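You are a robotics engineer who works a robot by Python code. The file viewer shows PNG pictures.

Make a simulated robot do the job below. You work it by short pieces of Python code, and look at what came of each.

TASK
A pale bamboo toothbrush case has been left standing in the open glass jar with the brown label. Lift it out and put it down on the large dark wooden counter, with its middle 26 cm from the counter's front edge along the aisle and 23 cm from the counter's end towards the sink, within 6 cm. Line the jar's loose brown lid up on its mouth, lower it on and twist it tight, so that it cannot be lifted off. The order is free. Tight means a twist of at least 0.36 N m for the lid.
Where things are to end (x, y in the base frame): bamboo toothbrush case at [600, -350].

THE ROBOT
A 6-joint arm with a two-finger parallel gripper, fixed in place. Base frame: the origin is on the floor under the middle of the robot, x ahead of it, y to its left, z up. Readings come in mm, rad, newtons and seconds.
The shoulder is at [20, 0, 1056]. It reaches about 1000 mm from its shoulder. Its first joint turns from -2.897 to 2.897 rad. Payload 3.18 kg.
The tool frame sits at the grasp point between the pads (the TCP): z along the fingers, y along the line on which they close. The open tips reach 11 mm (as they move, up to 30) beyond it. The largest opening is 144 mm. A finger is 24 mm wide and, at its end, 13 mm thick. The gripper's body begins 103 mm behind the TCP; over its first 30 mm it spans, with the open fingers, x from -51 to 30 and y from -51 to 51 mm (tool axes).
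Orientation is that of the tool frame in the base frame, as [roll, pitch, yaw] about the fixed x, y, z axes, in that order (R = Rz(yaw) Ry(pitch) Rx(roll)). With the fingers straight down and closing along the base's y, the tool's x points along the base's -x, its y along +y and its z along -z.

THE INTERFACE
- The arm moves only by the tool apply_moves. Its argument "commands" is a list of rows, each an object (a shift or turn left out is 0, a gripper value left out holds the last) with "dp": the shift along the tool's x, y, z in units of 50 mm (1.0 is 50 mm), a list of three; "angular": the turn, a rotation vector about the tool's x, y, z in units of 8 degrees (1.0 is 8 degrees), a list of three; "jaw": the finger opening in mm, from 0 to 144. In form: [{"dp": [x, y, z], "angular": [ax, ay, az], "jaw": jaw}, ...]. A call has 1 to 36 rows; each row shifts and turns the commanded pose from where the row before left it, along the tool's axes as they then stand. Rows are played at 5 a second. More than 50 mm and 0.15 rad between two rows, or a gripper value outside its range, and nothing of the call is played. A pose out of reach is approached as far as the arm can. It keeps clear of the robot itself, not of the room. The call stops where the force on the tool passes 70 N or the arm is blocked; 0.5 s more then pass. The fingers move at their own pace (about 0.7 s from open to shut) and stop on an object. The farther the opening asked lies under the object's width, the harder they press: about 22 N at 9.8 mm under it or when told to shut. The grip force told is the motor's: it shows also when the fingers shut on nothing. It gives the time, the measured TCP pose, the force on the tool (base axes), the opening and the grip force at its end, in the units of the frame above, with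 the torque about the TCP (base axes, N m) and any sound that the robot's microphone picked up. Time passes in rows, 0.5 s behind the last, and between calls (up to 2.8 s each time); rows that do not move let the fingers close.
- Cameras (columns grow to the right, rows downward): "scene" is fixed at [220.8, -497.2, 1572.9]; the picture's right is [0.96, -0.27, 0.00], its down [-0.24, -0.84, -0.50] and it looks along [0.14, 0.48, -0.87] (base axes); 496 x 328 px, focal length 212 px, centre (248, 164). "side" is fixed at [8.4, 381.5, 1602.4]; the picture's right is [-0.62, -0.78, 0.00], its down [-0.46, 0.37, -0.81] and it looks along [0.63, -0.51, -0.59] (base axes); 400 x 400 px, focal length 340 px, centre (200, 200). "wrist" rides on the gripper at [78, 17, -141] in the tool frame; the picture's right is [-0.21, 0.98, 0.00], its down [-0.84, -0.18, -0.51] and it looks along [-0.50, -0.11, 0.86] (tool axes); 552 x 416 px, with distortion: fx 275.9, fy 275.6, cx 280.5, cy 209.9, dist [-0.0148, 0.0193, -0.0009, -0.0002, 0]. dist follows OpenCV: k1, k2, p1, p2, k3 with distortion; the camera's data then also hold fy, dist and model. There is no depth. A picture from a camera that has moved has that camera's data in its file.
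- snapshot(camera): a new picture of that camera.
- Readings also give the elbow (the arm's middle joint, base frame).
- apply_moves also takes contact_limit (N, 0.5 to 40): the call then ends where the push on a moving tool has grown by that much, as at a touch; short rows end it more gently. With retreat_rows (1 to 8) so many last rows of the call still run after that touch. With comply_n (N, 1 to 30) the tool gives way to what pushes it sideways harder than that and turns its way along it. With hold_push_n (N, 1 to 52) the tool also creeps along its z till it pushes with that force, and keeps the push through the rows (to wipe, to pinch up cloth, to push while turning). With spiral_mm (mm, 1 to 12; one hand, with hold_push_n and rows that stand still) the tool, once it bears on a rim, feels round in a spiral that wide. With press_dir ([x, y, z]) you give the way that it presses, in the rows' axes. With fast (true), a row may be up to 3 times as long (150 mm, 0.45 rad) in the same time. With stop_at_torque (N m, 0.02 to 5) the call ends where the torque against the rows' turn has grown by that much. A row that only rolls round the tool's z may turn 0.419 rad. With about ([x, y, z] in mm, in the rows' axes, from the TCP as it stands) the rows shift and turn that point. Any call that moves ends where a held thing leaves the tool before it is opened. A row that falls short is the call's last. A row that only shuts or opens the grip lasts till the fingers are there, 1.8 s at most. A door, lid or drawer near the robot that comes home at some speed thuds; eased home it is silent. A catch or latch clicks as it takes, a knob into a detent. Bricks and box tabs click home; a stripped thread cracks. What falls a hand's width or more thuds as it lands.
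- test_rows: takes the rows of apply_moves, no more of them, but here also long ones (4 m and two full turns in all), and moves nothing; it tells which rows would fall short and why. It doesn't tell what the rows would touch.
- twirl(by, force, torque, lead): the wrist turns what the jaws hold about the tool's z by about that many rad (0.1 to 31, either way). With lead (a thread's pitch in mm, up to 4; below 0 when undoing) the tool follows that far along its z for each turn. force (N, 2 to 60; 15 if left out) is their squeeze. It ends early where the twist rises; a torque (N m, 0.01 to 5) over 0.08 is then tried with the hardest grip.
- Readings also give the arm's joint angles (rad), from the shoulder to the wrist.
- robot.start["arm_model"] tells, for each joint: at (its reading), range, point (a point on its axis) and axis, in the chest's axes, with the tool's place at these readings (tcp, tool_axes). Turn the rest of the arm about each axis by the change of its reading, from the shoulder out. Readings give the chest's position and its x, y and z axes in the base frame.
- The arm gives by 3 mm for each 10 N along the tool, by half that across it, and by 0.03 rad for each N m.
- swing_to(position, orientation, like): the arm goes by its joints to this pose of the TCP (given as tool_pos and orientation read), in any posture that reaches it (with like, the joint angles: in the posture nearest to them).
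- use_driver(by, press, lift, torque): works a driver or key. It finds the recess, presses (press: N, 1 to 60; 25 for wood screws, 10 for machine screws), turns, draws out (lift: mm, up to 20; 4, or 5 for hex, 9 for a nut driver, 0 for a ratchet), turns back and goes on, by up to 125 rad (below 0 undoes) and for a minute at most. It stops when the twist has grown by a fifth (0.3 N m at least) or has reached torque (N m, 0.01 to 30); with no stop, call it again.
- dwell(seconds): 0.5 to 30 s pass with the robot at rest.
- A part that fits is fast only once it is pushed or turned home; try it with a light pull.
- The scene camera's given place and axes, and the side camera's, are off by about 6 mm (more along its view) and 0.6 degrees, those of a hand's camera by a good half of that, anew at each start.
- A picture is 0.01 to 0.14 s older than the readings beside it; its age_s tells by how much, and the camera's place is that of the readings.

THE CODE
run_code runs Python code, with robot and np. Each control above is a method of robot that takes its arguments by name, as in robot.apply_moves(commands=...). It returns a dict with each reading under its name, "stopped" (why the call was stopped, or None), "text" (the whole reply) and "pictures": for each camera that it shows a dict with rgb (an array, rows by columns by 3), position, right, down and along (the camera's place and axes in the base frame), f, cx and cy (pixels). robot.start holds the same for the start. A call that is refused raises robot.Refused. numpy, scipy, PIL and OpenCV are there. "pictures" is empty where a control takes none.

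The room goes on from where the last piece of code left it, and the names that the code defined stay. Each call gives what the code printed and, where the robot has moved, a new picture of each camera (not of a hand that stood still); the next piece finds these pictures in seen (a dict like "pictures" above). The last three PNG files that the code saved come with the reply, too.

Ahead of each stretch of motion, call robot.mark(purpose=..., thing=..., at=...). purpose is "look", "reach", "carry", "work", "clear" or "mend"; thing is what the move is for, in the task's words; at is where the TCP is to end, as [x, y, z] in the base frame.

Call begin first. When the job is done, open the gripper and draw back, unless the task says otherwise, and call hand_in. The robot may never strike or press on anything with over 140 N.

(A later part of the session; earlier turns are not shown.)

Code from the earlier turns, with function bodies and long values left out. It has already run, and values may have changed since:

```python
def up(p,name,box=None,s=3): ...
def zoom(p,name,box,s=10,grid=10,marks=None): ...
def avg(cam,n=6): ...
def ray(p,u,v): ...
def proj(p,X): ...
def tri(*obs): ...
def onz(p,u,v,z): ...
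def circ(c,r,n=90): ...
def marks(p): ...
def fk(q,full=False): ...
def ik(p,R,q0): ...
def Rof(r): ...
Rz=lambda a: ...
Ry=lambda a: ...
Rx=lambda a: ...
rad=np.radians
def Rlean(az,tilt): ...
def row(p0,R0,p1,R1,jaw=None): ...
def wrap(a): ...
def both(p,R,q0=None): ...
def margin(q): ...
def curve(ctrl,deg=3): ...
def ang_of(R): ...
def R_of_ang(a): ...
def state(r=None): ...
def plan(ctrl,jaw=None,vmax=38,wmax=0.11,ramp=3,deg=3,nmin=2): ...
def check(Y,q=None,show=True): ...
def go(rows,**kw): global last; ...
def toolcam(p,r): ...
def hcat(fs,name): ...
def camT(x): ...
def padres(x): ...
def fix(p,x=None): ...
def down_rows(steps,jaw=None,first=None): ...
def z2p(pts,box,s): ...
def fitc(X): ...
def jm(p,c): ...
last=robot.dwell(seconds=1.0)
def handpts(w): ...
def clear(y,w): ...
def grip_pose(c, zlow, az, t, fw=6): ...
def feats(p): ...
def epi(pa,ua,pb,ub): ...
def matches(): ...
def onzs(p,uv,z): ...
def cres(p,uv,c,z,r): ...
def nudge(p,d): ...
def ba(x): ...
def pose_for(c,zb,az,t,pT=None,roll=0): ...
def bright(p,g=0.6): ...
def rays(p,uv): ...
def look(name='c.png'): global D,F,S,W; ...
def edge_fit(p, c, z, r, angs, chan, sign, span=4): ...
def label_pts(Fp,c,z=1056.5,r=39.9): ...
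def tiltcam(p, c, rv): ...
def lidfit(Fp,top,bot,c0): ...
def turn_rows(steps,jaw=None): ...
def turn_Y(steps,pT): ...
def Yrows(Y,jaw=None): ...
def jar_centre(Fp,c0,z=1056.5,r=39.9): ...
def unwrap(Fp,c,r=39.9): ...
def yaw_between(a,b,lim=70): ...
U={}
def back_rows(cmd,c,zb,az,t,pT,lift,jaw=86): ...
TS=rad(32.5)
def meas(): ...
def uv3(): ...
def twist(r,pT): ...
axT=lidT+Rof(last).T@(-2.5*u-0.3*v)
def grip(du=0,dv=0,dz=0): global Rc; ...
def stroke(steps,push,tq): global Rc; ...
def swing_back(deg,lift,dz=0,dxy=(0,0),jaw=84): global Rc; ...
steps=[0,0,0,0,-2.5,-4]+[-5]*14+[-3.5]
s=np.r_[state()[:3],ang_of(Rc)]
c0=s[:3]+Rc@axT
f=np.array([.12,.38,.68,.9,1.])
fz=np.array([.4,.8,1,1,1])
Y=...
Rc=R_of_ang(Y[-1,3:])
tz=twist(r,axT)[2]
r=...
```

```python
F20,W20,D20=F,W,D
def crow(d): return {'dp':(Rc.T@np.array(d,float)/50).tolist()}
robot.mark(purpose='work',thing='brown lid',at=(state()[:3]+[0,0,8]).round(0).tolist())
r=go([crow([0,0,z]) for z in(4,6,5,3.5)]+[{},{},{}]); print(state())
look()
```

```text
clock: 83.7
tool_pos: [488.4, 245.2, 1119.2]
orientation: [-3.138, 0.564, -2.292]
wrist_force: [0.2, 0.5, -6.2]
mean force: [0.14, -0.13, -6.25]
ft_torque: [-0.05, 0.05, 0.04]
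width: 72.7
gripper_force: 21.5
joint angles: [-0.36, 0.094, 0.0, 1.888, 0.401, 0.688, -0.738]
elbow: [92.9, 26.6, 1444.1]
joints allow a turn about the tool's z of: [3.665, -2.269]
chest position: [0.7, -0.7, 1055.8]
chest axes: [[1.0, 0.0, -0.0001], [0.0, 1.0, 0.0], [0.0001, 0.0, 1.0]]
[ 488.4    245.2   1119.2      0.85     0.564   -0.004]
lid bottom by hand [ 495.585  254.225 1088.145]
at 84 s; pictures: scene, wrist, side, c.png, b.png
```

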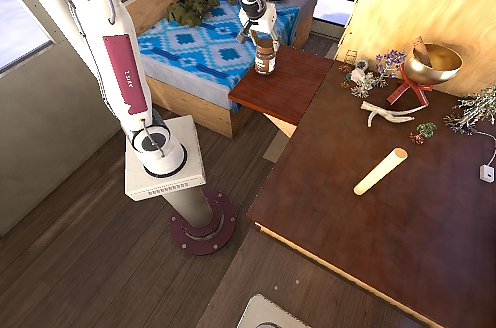

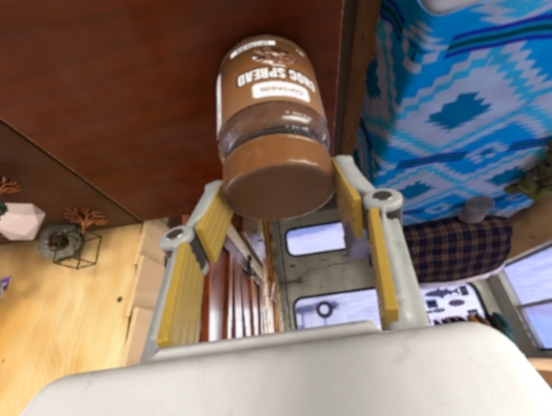

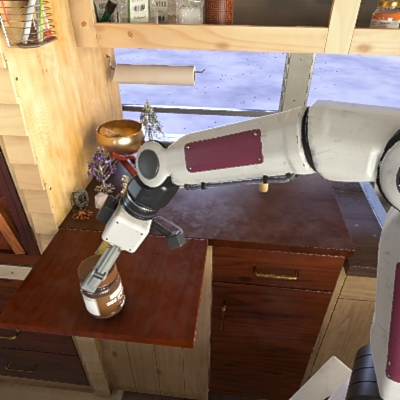

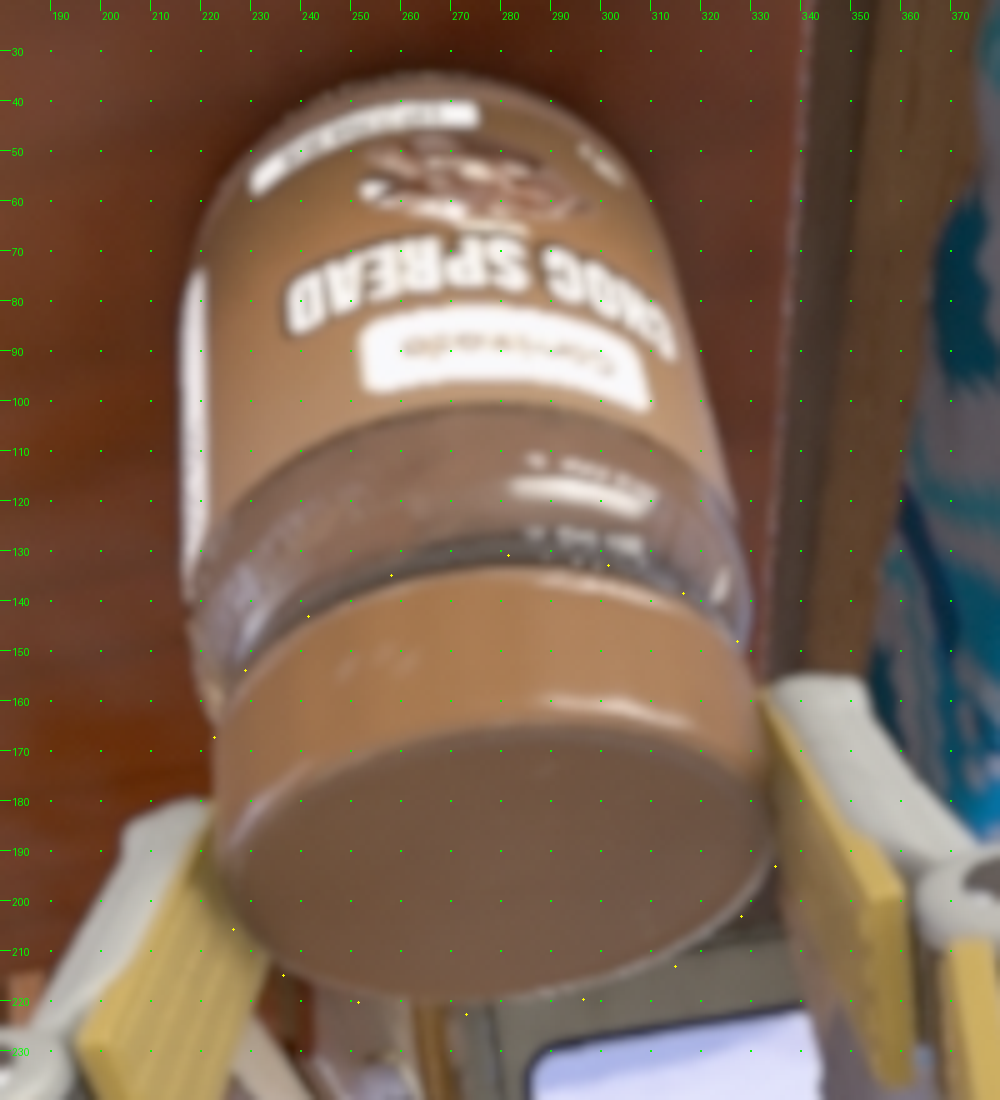

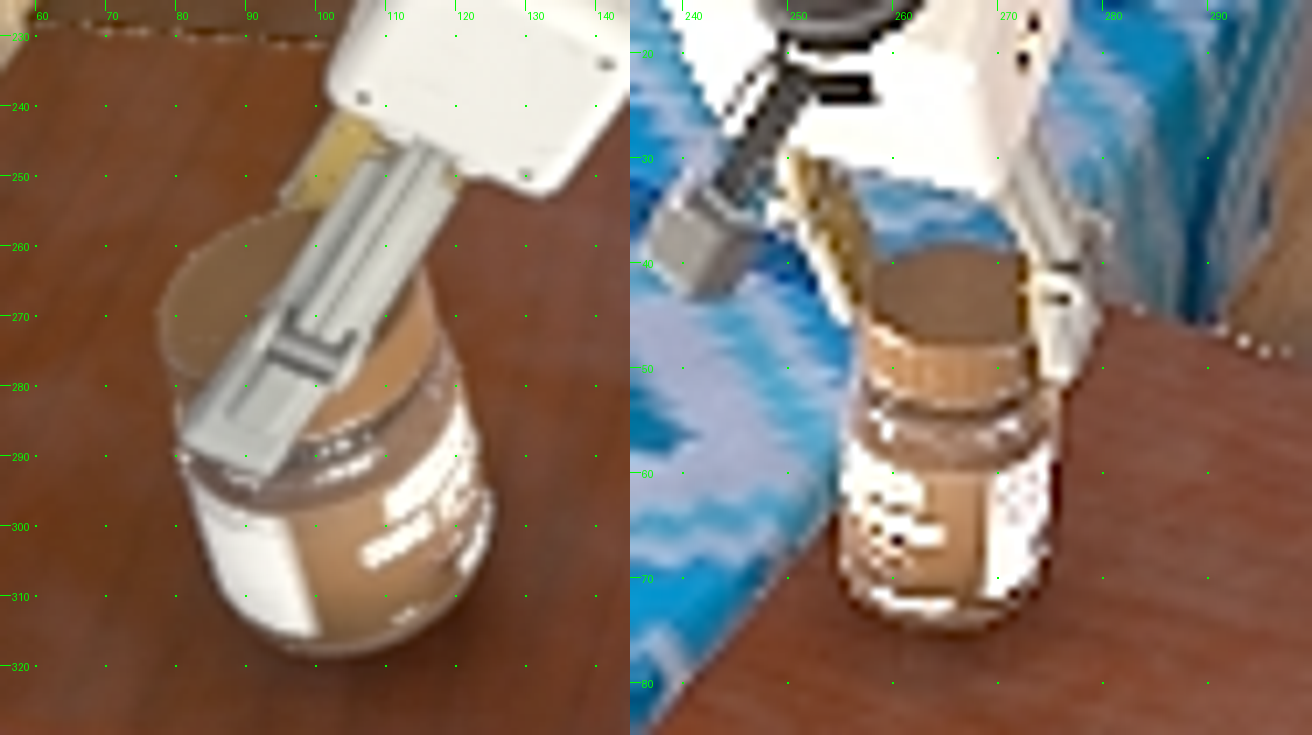

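```python
s=np.r_[state()[:3],ang_of(Rc)]; c0=s[:3]+Rc@axT; print(c0)
f=np.array([.07,.25,.5,.75,.93,1.]); hz=np.array([1.5,3.5,4,3.5,1.5,-0.5]); dxy=np.array([31,-33.3])
Y=np.array([s]+[pose_for(c0[:2]+k*dxy,c0[2]+h,s[3]+k*rad(12),s[4],axT,s[5]) for k,h in zip(f,hz)])
check(Y); rows=Yrows(Y); t=robot.test_rows(commands=rows); print(t['text'])
if 'every row is in reach' in t['text']:
    robot.mark(purpose='mend',thing='glass jar with the brown label',at=(Y[-1,:3]-[0,0,7]).round(0).tolist())
    r=go(rows); Rc=R_of_ang(Y[-1,3:])
    r=go([crow([0,0,-z]) for z in(2.5,2.5,2,1.5,1)]+[{},{}]); print(state(),state()[:3]+Rof(last)@axT)
    look(); meas()
```

```text
[ 493.732  251.137 1088.269]
[ 488.  245. 1119.] [48.4 32.5 -0.1] [-0.36  0.09  1.89  0.41  0.68 -0.74] m 0.28 
[ 491.  243. 1121.] [49.2 32.5 -0.1] [-0.34  0.1   1.88  0.42  0.7  -0.78] m 0.26 
[ 496.  237. 1123.] [51.4 32.5 -0.1] [-0.31  0.11  1.86  0.46  0.73 -0.86] m 0.23 
[ 505.  228. 1123.] [54.4 32.5 -0.1] [-0.27  0.13  1.83  0.5   0.78 -0.96] m 0.18 
[ 513.  219. 1123.] [57.4 32.5 -0.1] [-0.23  0.16  1.8   0.53  0.83 -1.06] m 0.13 
[ 518.  213. 1121.] [59.6 32.5 -0.1] [-0.21  0.18  1.77  0.55  0.86 -1.13] m 0.10 
[ 521.  211. 1119.] [60.4 32.5 -0.1] [-0.2   0.19  1.77  0.56  0.87 -1.15] m 0.09 
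every row is in reach
clock: 85.5
tool_pos: [520.4, 211.2, 1118.5]
orientation: [-3.14, 0.566, -2.087]
wrist_force: [0.1, 0.8, -6.6]
ft_torque: [-0.01, 0.03, 0.03]
width: 72.7
gripper_force: 21.9
joint angles: [-0.201, 0.192, 0.0, 1.766, 0.555, 0.867, -1.148]
elbow: [128.8, 20.1, 1435.7]
joints allow a turn about the tool's z of: [4.014, -1.745]
chest position: [0.7, -0.7, 1055.8]
chest axes: [[1.0, 0.0, -0.0001], [0.0, 1.0, 0.0], [0.0001, 0.0, 1.0]]
clock: 87.0
tool_pos: [520.5, 211.9, 1111.5]
orientation: [-3.139, 0.568, -2.086]
wrist_force: [-1.9, 0.2, 0.5]
mean force: [-1.33, -0.62, 0.46]
ft_torque: [0.0, 0.04, 0.0]
width: 72.7
gripper_force: 22.0
joint angles: [-0.201, 0.195, 0.0, 1.782, 0.567, 0.852, -1.166]
elbow: [131.9, 23.8, 1437.4]
joints allow a turn about the tool's z of: [4.189, -1.745]
chest position: [0.5, -0.7, 1055.8]
chest axes: [[1.0, 0.0, 0.0001], [0.0, 1.0, 0.0], [-0.0001, 0.0, 1.0]]
[ 520.5    211.9   1111.5      1.056    0.568   -0.003] [ 524.498  218.833 1080.576]
lid bottom by hand [ 525.951  219.061 1080.387]
jar [526.875 219.807] u,v from hand 1.11 -0.43 yaw (np.float64(0.9937525824009003), -7.0)
at 87 s; pictures: scene, wrist, side, c.png, b.png
```

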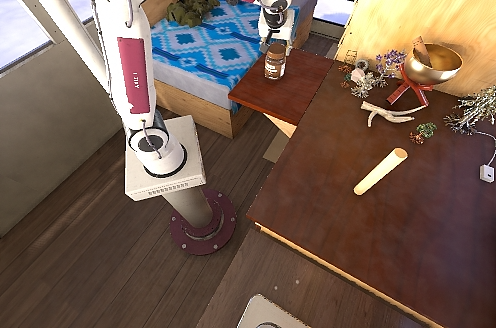

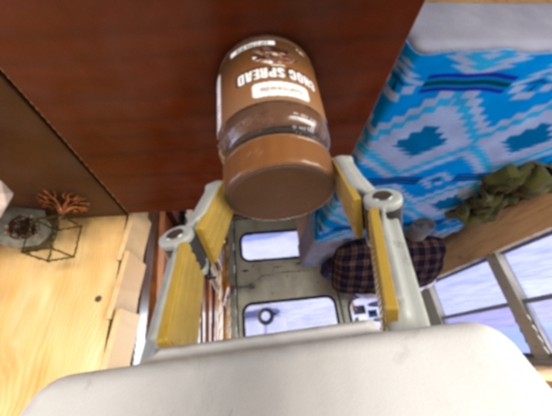

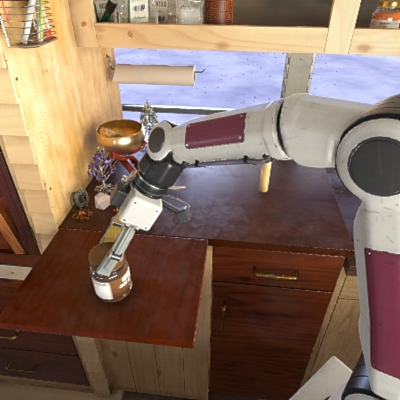

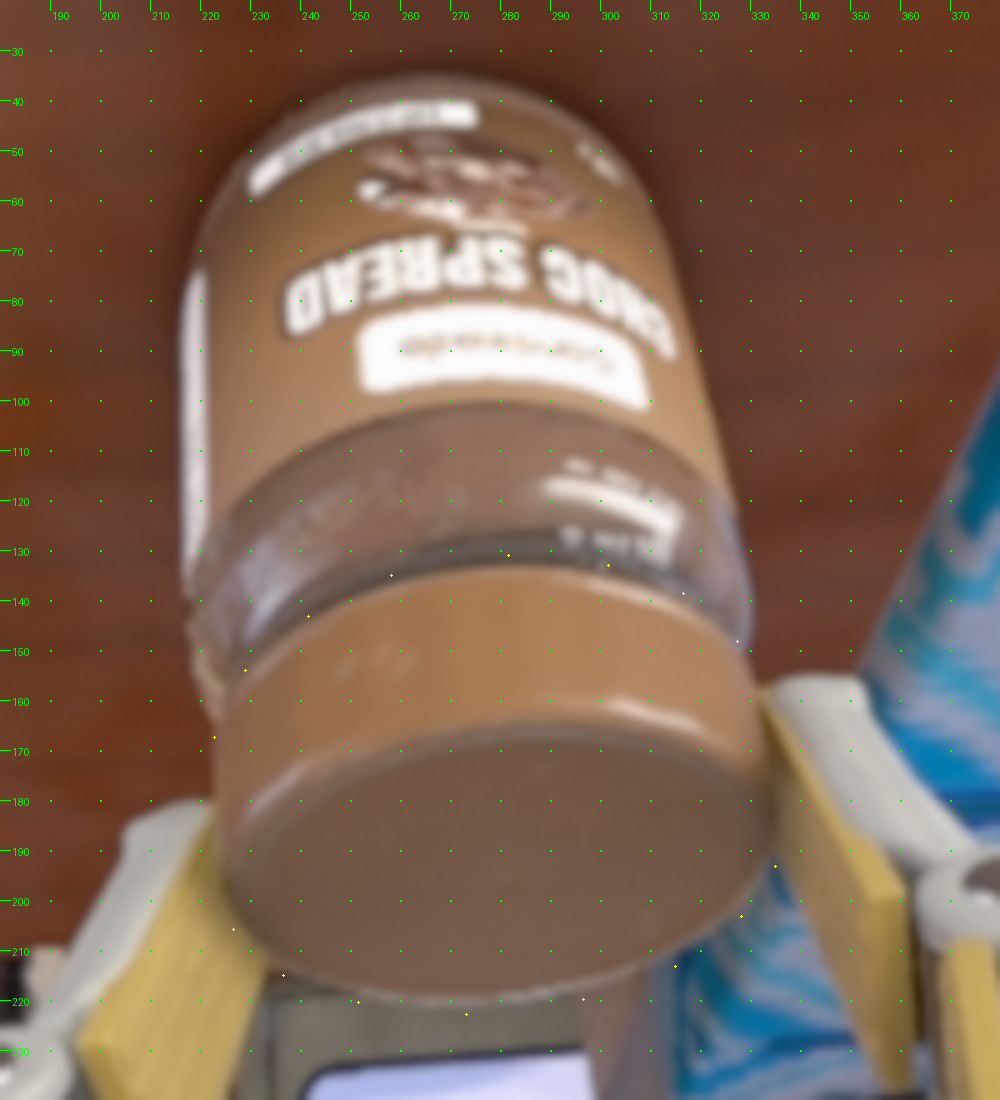

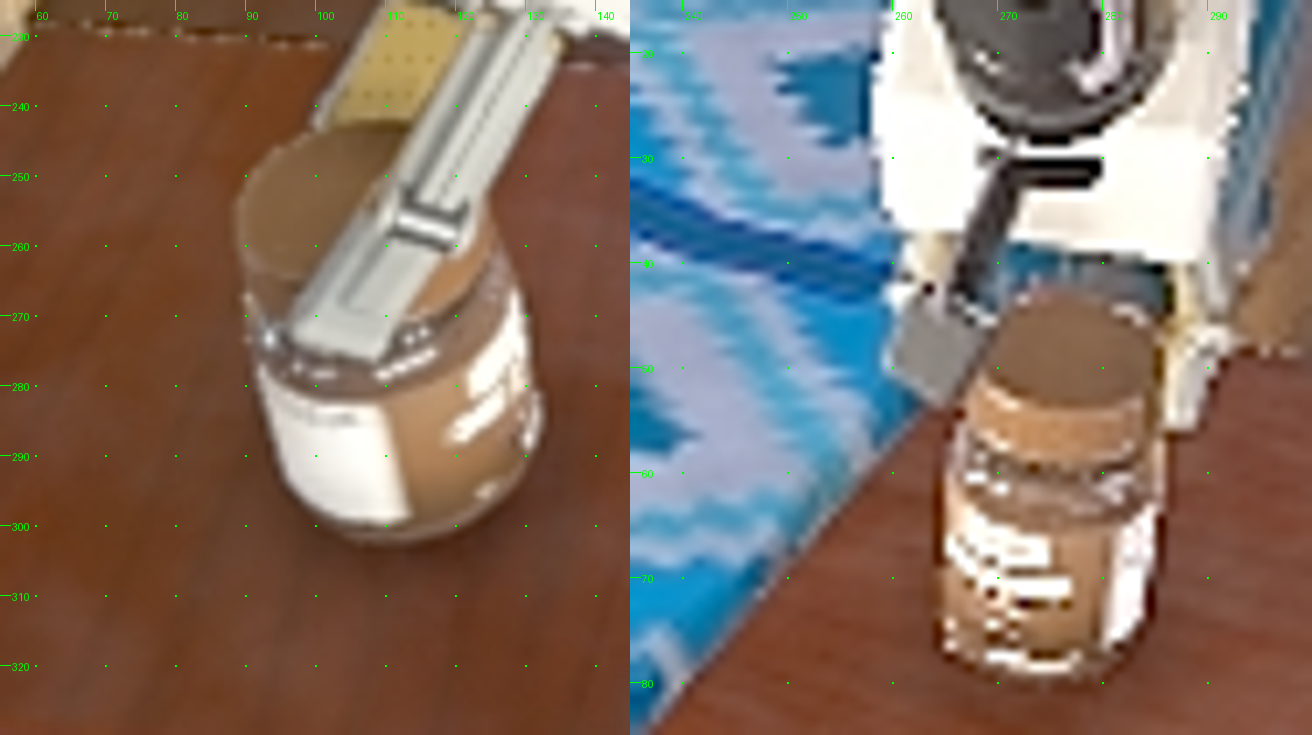

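```python
F21,W21,D21=F,W,D
s=np.r_[state()[:3],ang_of(Rc)]; u,v=uv3(); c0=s[:3]+Rc@axT+0.7*u
tipT=np.array([11.5,0,29.3]); ZTOP=1100.8
def tp(z,da): return pose_for(c0[:2],z,s[3]+rad(da),TS,tipT,-0.002)
z0=(s[:3]+Rc@tipT)[2]
Y=np.array([s,tp(z0+5,-3),tp(z0+14,-9),tp(z0+22,-15),tp(ZTOP+6,-18)])
robot.mark(purpose='reach',thing='brown lid',at=(Y[-1,:3]-[0,0,6]).round(0).tolist())
r=go([{'jaw':82}]+Yrows(Y,82)+[{},{'jaw':56}]); Rc=R_of_ang(Y[-1,3:])
up=Rc.T@[0,0,1.]
if r['width']<60:
    r=go([{}]*6,hold_push_n=6,press_dir=(-up).tolist()); print(state(),state()[:3]+Rof(last)@tipT,twist(r,tipT))
look(); meas(); F22,W22,D22=F,W,D
```

```text
clock: 90.1
tool_pos: [521.7, 215.6, 1136.7]
orientation: [3.14, 0.564, -2.402]
wrist_force: [0.0, 0.3, 0.0]
mean force: [-0.1, -0.14, 0.01]
ft_torque: [-0.01, -0.03, 0.02]
width: 56.4
gripper_force: 0.1
joint angles: [-0.291, 0.119, 0.0, 1.808, 0.358, 0.728, -0.654]
elbow: [100.6, 25.0, 1443.0]
joints allow a turn about the tool's z of: [3.665, -2.269]
chest position: [0.6, -0.7, 1055.8]
chest axes: [[1.0, 0.0, 0.0], [0.0, 1.0, 0.0], [0.0, 0.0, 1.0]]
clock: 91.5
tool_pos: [521.3, 215.4, 1132.6]
orientation: [-3.141, 0.568, -2.402]
wrist_force: [-1.0, 0.4, 5.6]
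mean force: [-0.7, -0.07, 4.02]
ft_torque: [-0.01, -0.01, -0.02]
width: 56.4
gripper_force: 0.0
joint angles: [-0.291, 0.12, 0.0, 1.82, 0.365, 0.712, -0.665]
elbow: [100.7, 24.0, 1441.9]
joints allow a turn about the tool's z of: [3.665, -2.269]
chest position: [0.5, -0.7, 1055.8]
chest axes: [[1.0, 0.0, 0.0001], [0.0, 1.0, 0.0], [-0.0001, 0.0, 1.0]]
[ 521.3    215.4   1132.6      0.74     0.568   -0.001] [ 525.794  219.477 1101.714] [-0.045 -0.016 -0.026]
lid bottom by hand [ 527.702  222.812 1101.139]
jar [525.546 219.962] u,v from hand -3.51 -0.66 yaw (np.float64(0.9909666853710732), -6.5)
at 92 s; pictures: scene, wrist, side, c.png, b.png
```

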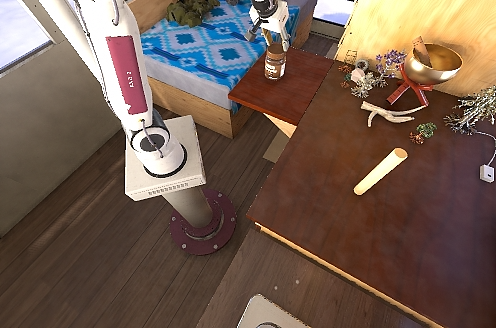

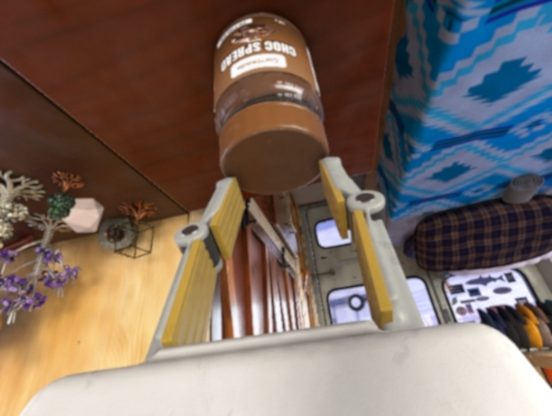

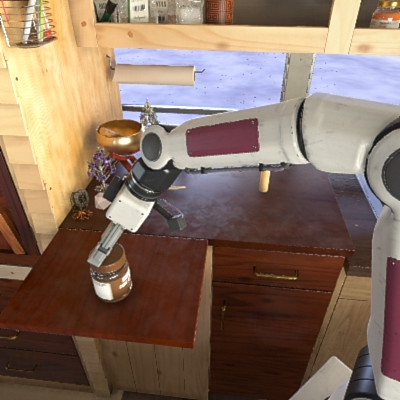

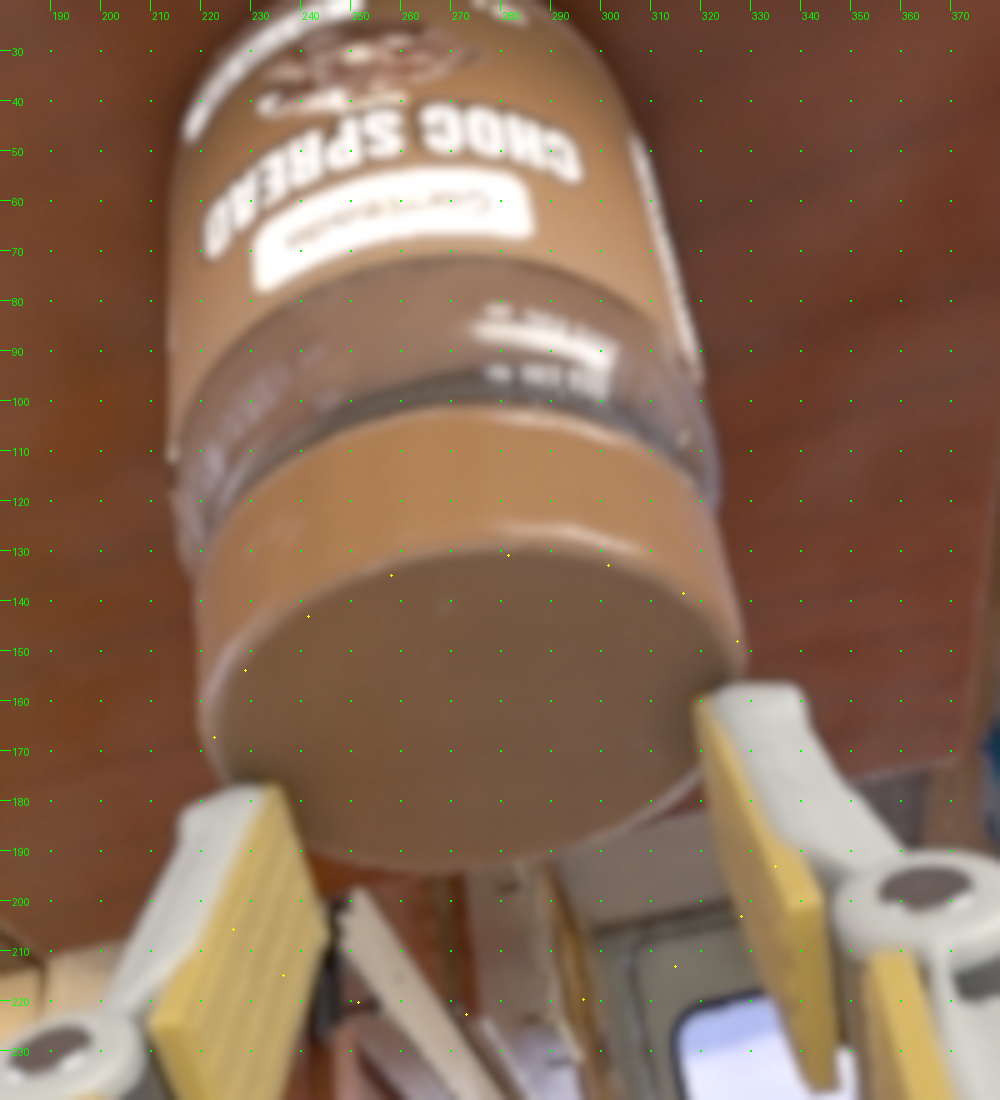

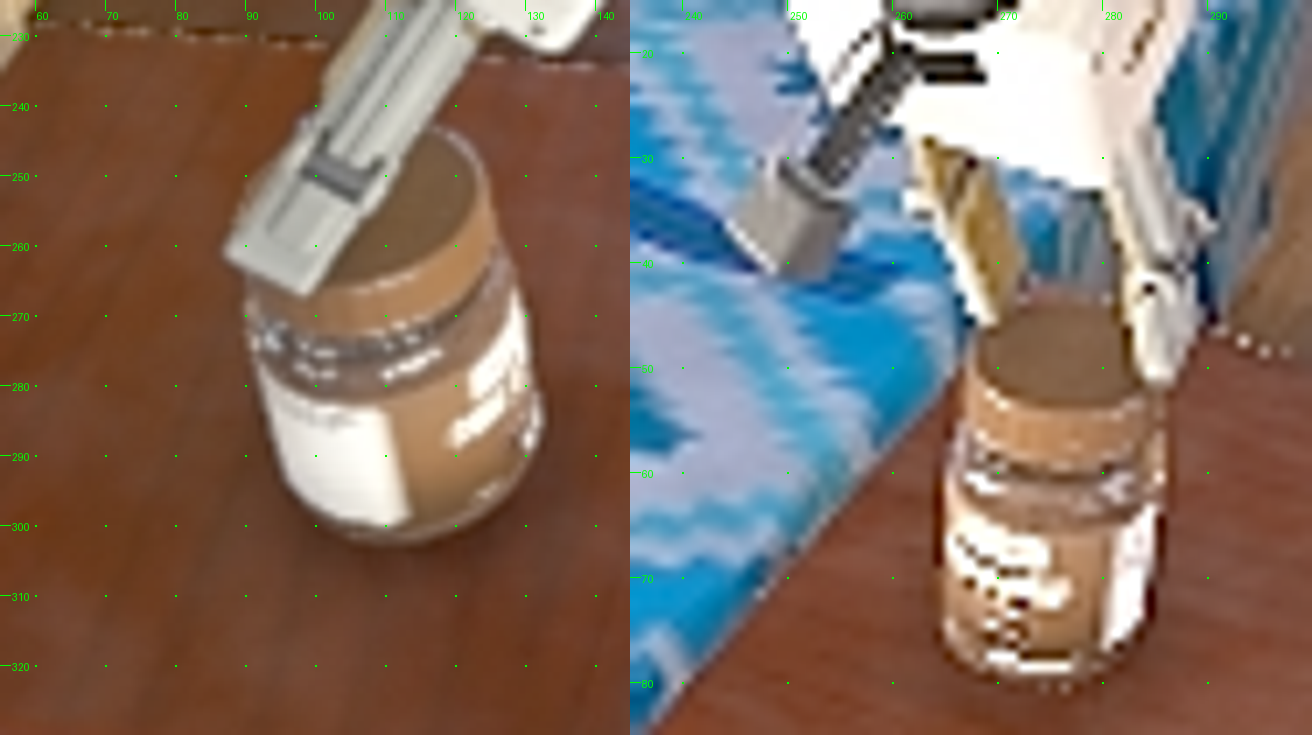

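```python
u,v=uv3(); axT=tipT+Rc.T@(-1.5*u-0.5*v)
r=stroke([0,0,0,0,0,-1.5,-2,-2,-1.5],40,0.7)
look(); meas(); F23,W23,D23=F,W,D
```

```text
clock: 94.6
tool_pos: [521.4, 216.8, 1131.1]
orientation: [-3.137, 0.597, -2.501]
wrist_force: [-6.2, 0.3, 40.4]
ft_torque: [0.15, -0.02, 0.47]
width: 59.5
gripper_force: 6.1
joint angles: [-0.326, 0.094, 0.0, 1.869, 0.293, 0.621, -0.501]
elbow: [89.9, 23.0, 1443.3]
joints allow a turn about the tool's z of: [3.491, -2.443]
chest position: [0.3, 0.1, 1057.0]
chest axes: [[1.0, 0.0, 0.0007], [0.0, 1.0, 0.0002], [-0.0007, -0.0002, 1.0]]
[ 521.4    216.8   1131.1      0.641    0.597   -0.005] [36.703 34.206 -0.263] twist [ 0.029 -0.018  0.451]
lid bottom by hand [ 529.944  222.889 1100.809]
jar [527.929 220.029] u,v from hand -3.32 -1.1 yaw (np.float64(0.9889287054128874), -7.5)
at 95 s; pictures: scene, wrist, side, c.png, b.png
```

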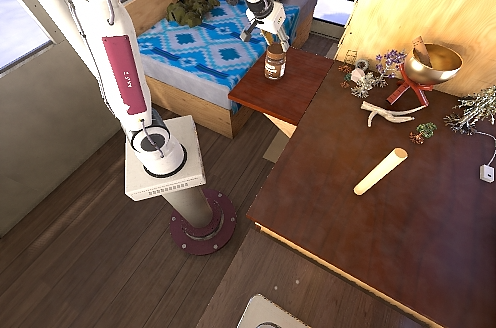

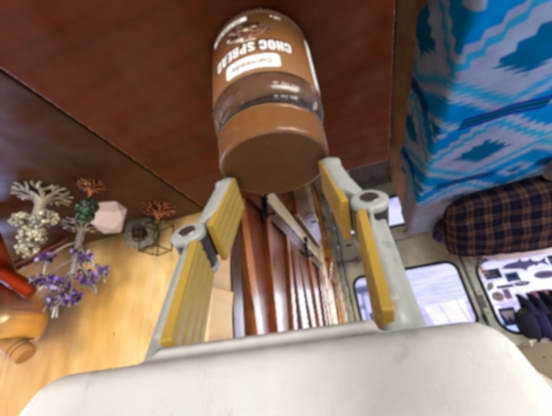

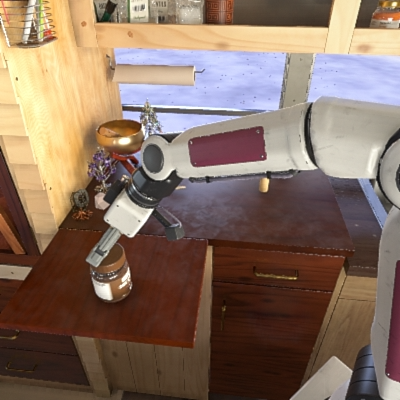

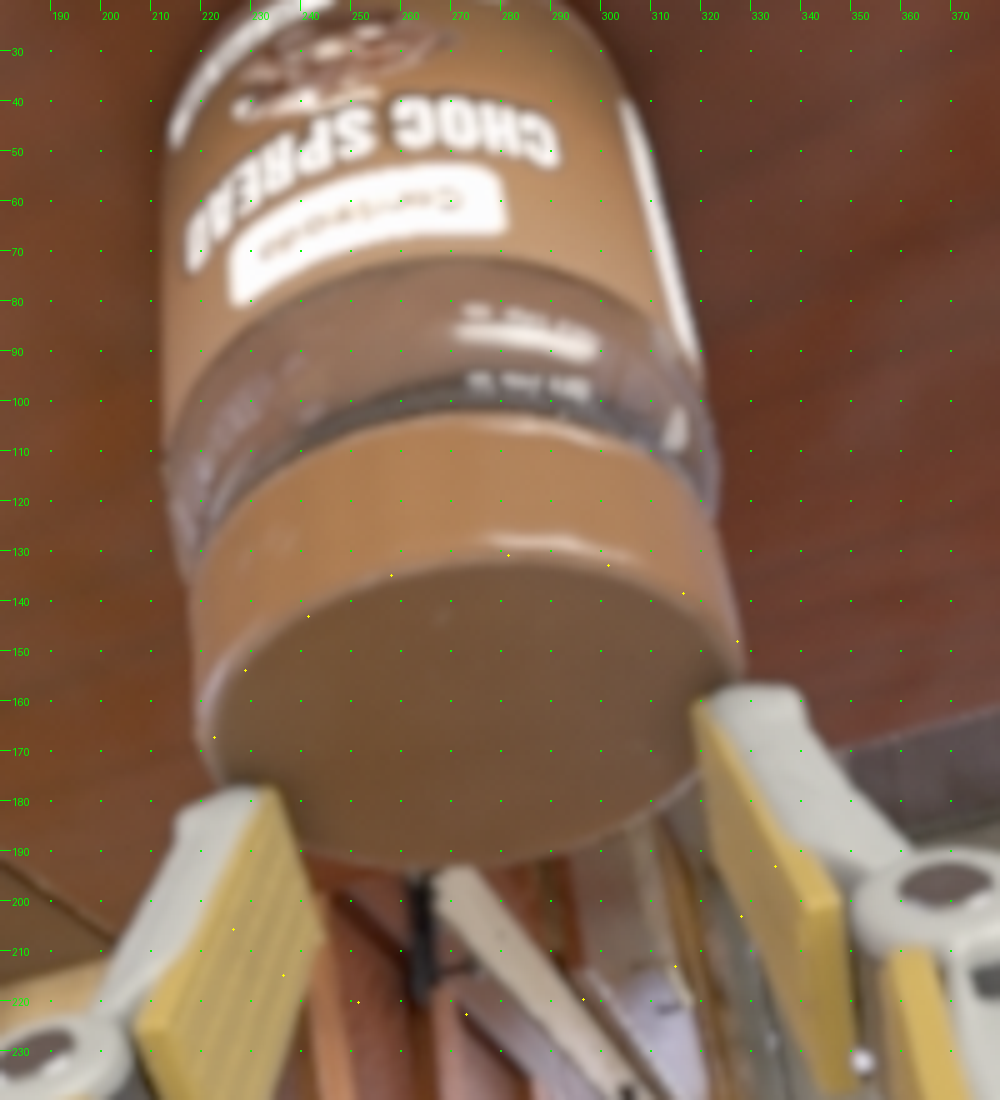

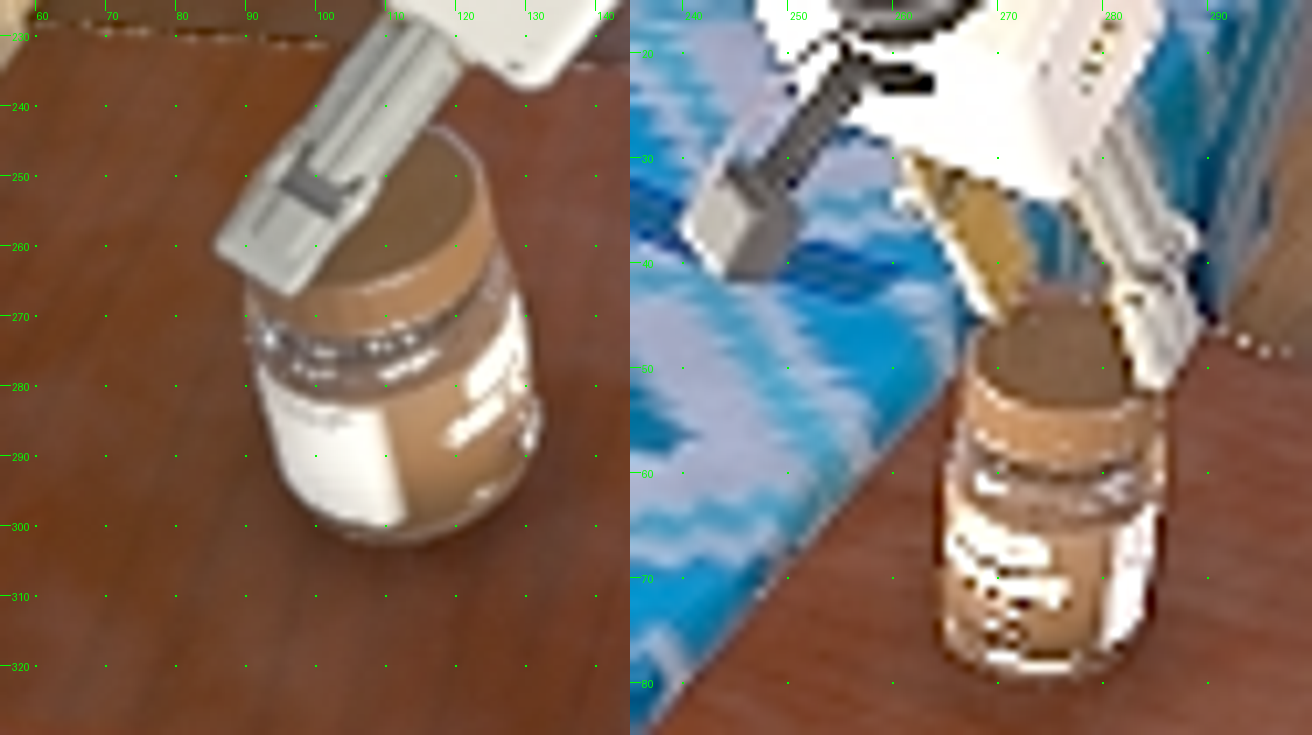

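```python
r=stroke([-1,-1.3,-1],41,0.3)
look(); meas(); F24,W24,D24=F,W,D
```

```text
clock: 95.6
tool_pos: [520.6, 216.1, 1132.0]
orientation: [-3.135, 0.598, -2.559]
wrist_force: [-4.3, 0.7, 41.1]
ft_torque: [0.18, -0.05, 0.54]
width: 59.5
gripper_force: 6.4
joint angles: [-0.347, 0.091, 0.0, 1.876, 0.223, 0.6, -0.38]
elbow: [87.9, 24.1, 1445.1]
joints allow a turn about the tool's z of: [3.316, -2.618]
chest position: [0.3, 0.1, 1057.0]
chest axes: [[1.0, 0.0, 0.0007], [0.0, 1.0, 0.0002], [-0.0007, -0.0002, 1.0]]
[ 520.6    216.1   1132.       0.583    0.598   -0.007] [33.38  34.263 -0.378] twist [0.058 0.022 0.526]
lid bottom by hand [ 529.861  223.764 1099.797]
jar [526.928 226.757] u,v from hand -0.8 4.11 yaw (np.float64(0.5626275291335733), -10.5)
at 96 s; pictures: scene, wrist, side, c.png, b.png
```

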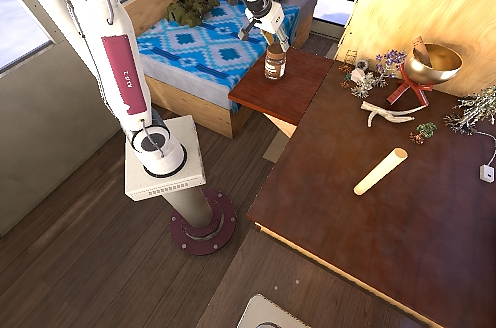

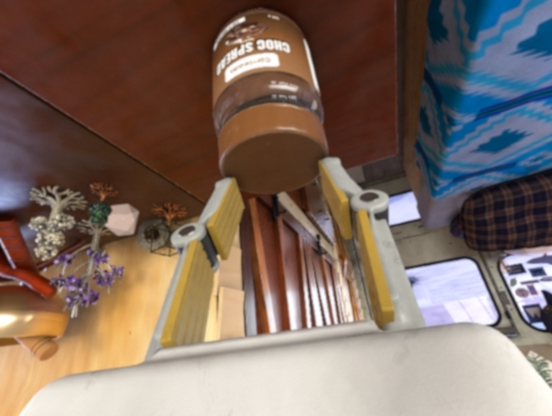

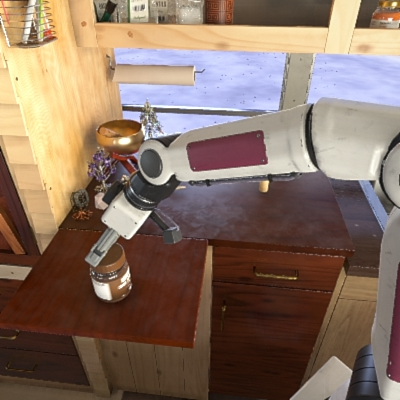

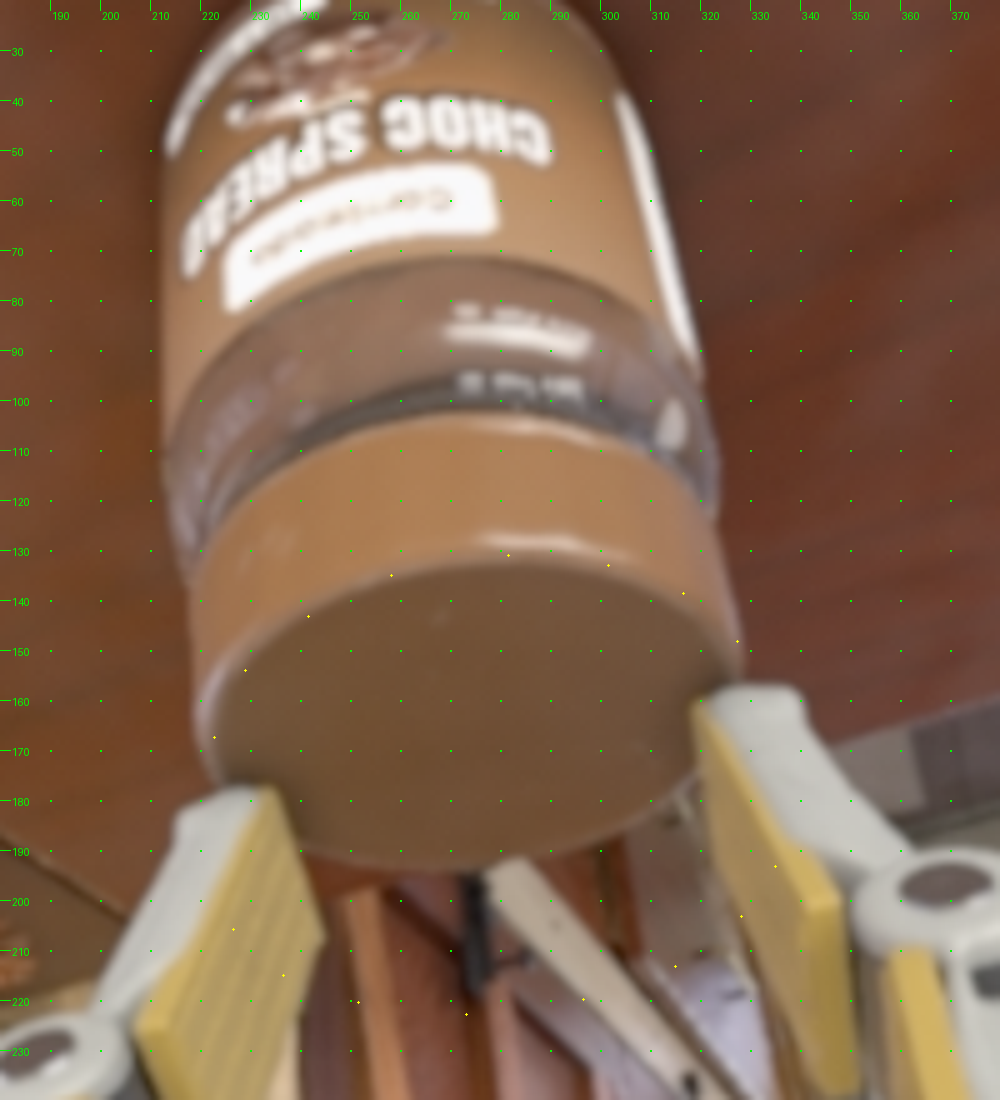

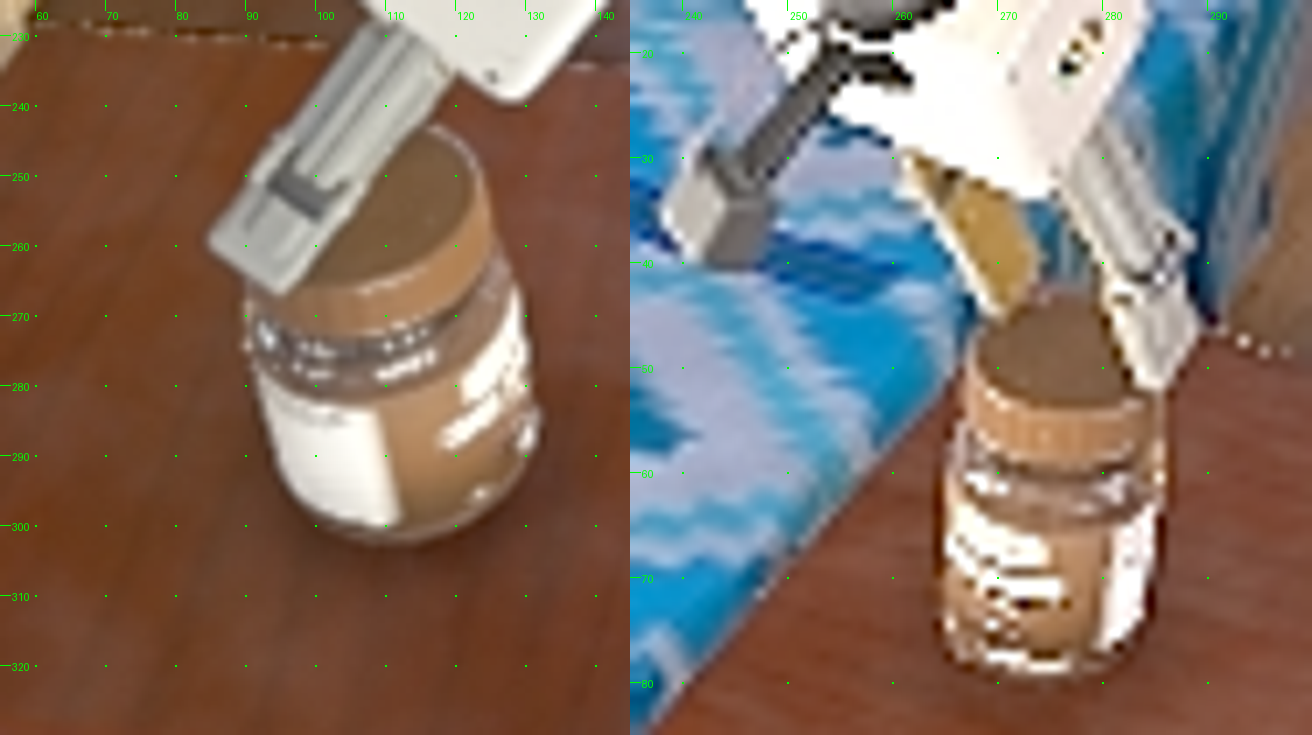

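```python
s=np.r_[state()[:3],ang_of(Rc)]; s[2]+=5; u,v=uv3()
e=np.r_[s[:3]-95*u+[0,0,70],s[3]-rad(6),rad(38),0]
rows,Y=plan([s,np.r_[s[:3]+[0,0,45]-10*u,s[3],rad(34),0],e],jaw=lambda f:56 if f<0.15 else 144,vmax=30,ramp=2)
check(Y,show=False)
robot.mark(purpose='clear',thing='brown lid',at=e[:3].round(0).tolist())
r=go([crow([0,0,z]) for z in(5,6,6,7)]+rows); print(state())
W=avg('wrist'); F=fix(W); S=avg('scene'); D=avg('side')
c=jar_centre(F,[525.5,219.5]); print('jar',c,yaw_between(U['1'],unwrap(F,c)),np.linalg.norm(c-[555.5,189.2]),np.linalg.norm(c-[496.1,251.5]))
print('case foot',tri((S,359.5,190),(D,263.6,189)))
up(S,'a.png',s=2.5) if callable(up) else zoom(S,'a.png',(0,0,496,328),s=2.5,grid=0)
zoom(D,'b.png',(0,80,400,400),s=3,grid=0); zoom(W,'c.png',(190,0,370,180),s=5,grid=0)
```

```text
clock: 98.2
tool_pos: [442.3, 164.1, 1204.3]
orientation: [3.138, 0.667, -2.681]
wrist_force: [0.8, 0.3, -0.6]
ft_torque: [-0.02, 0.03, -0.02]
width: 143.8
gripper_force: 0.2
joint angles: [-0.316, -0.218, 0.0, 2.009, 0.141, 0.696, -0.222]
elbow: [-26.5, -17.1, 1449.5]
joints allow a turn about the tool's z of: [3.142, -2.793]
chest position: [-1.1, 0.6, 1056.1]
chest axes: [[1.0, 0.0, 0.0], [0.0, 1.0, 0.0], [0.0, 0.0, 1.0]]
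[ 442.3    164.1   1204.3      0.461    0.667    0.004]
jar [526.824 220.52 ] (np.float64(0.9843481400726108), -8.5) 42.46473241254063 43.631702536383855
case foot (array([ 601. , -353.2,  985.4]), [5.8, 5.8])
at 98 s; pictures: scene, wrist, side, a.png, b.png, c.png
```

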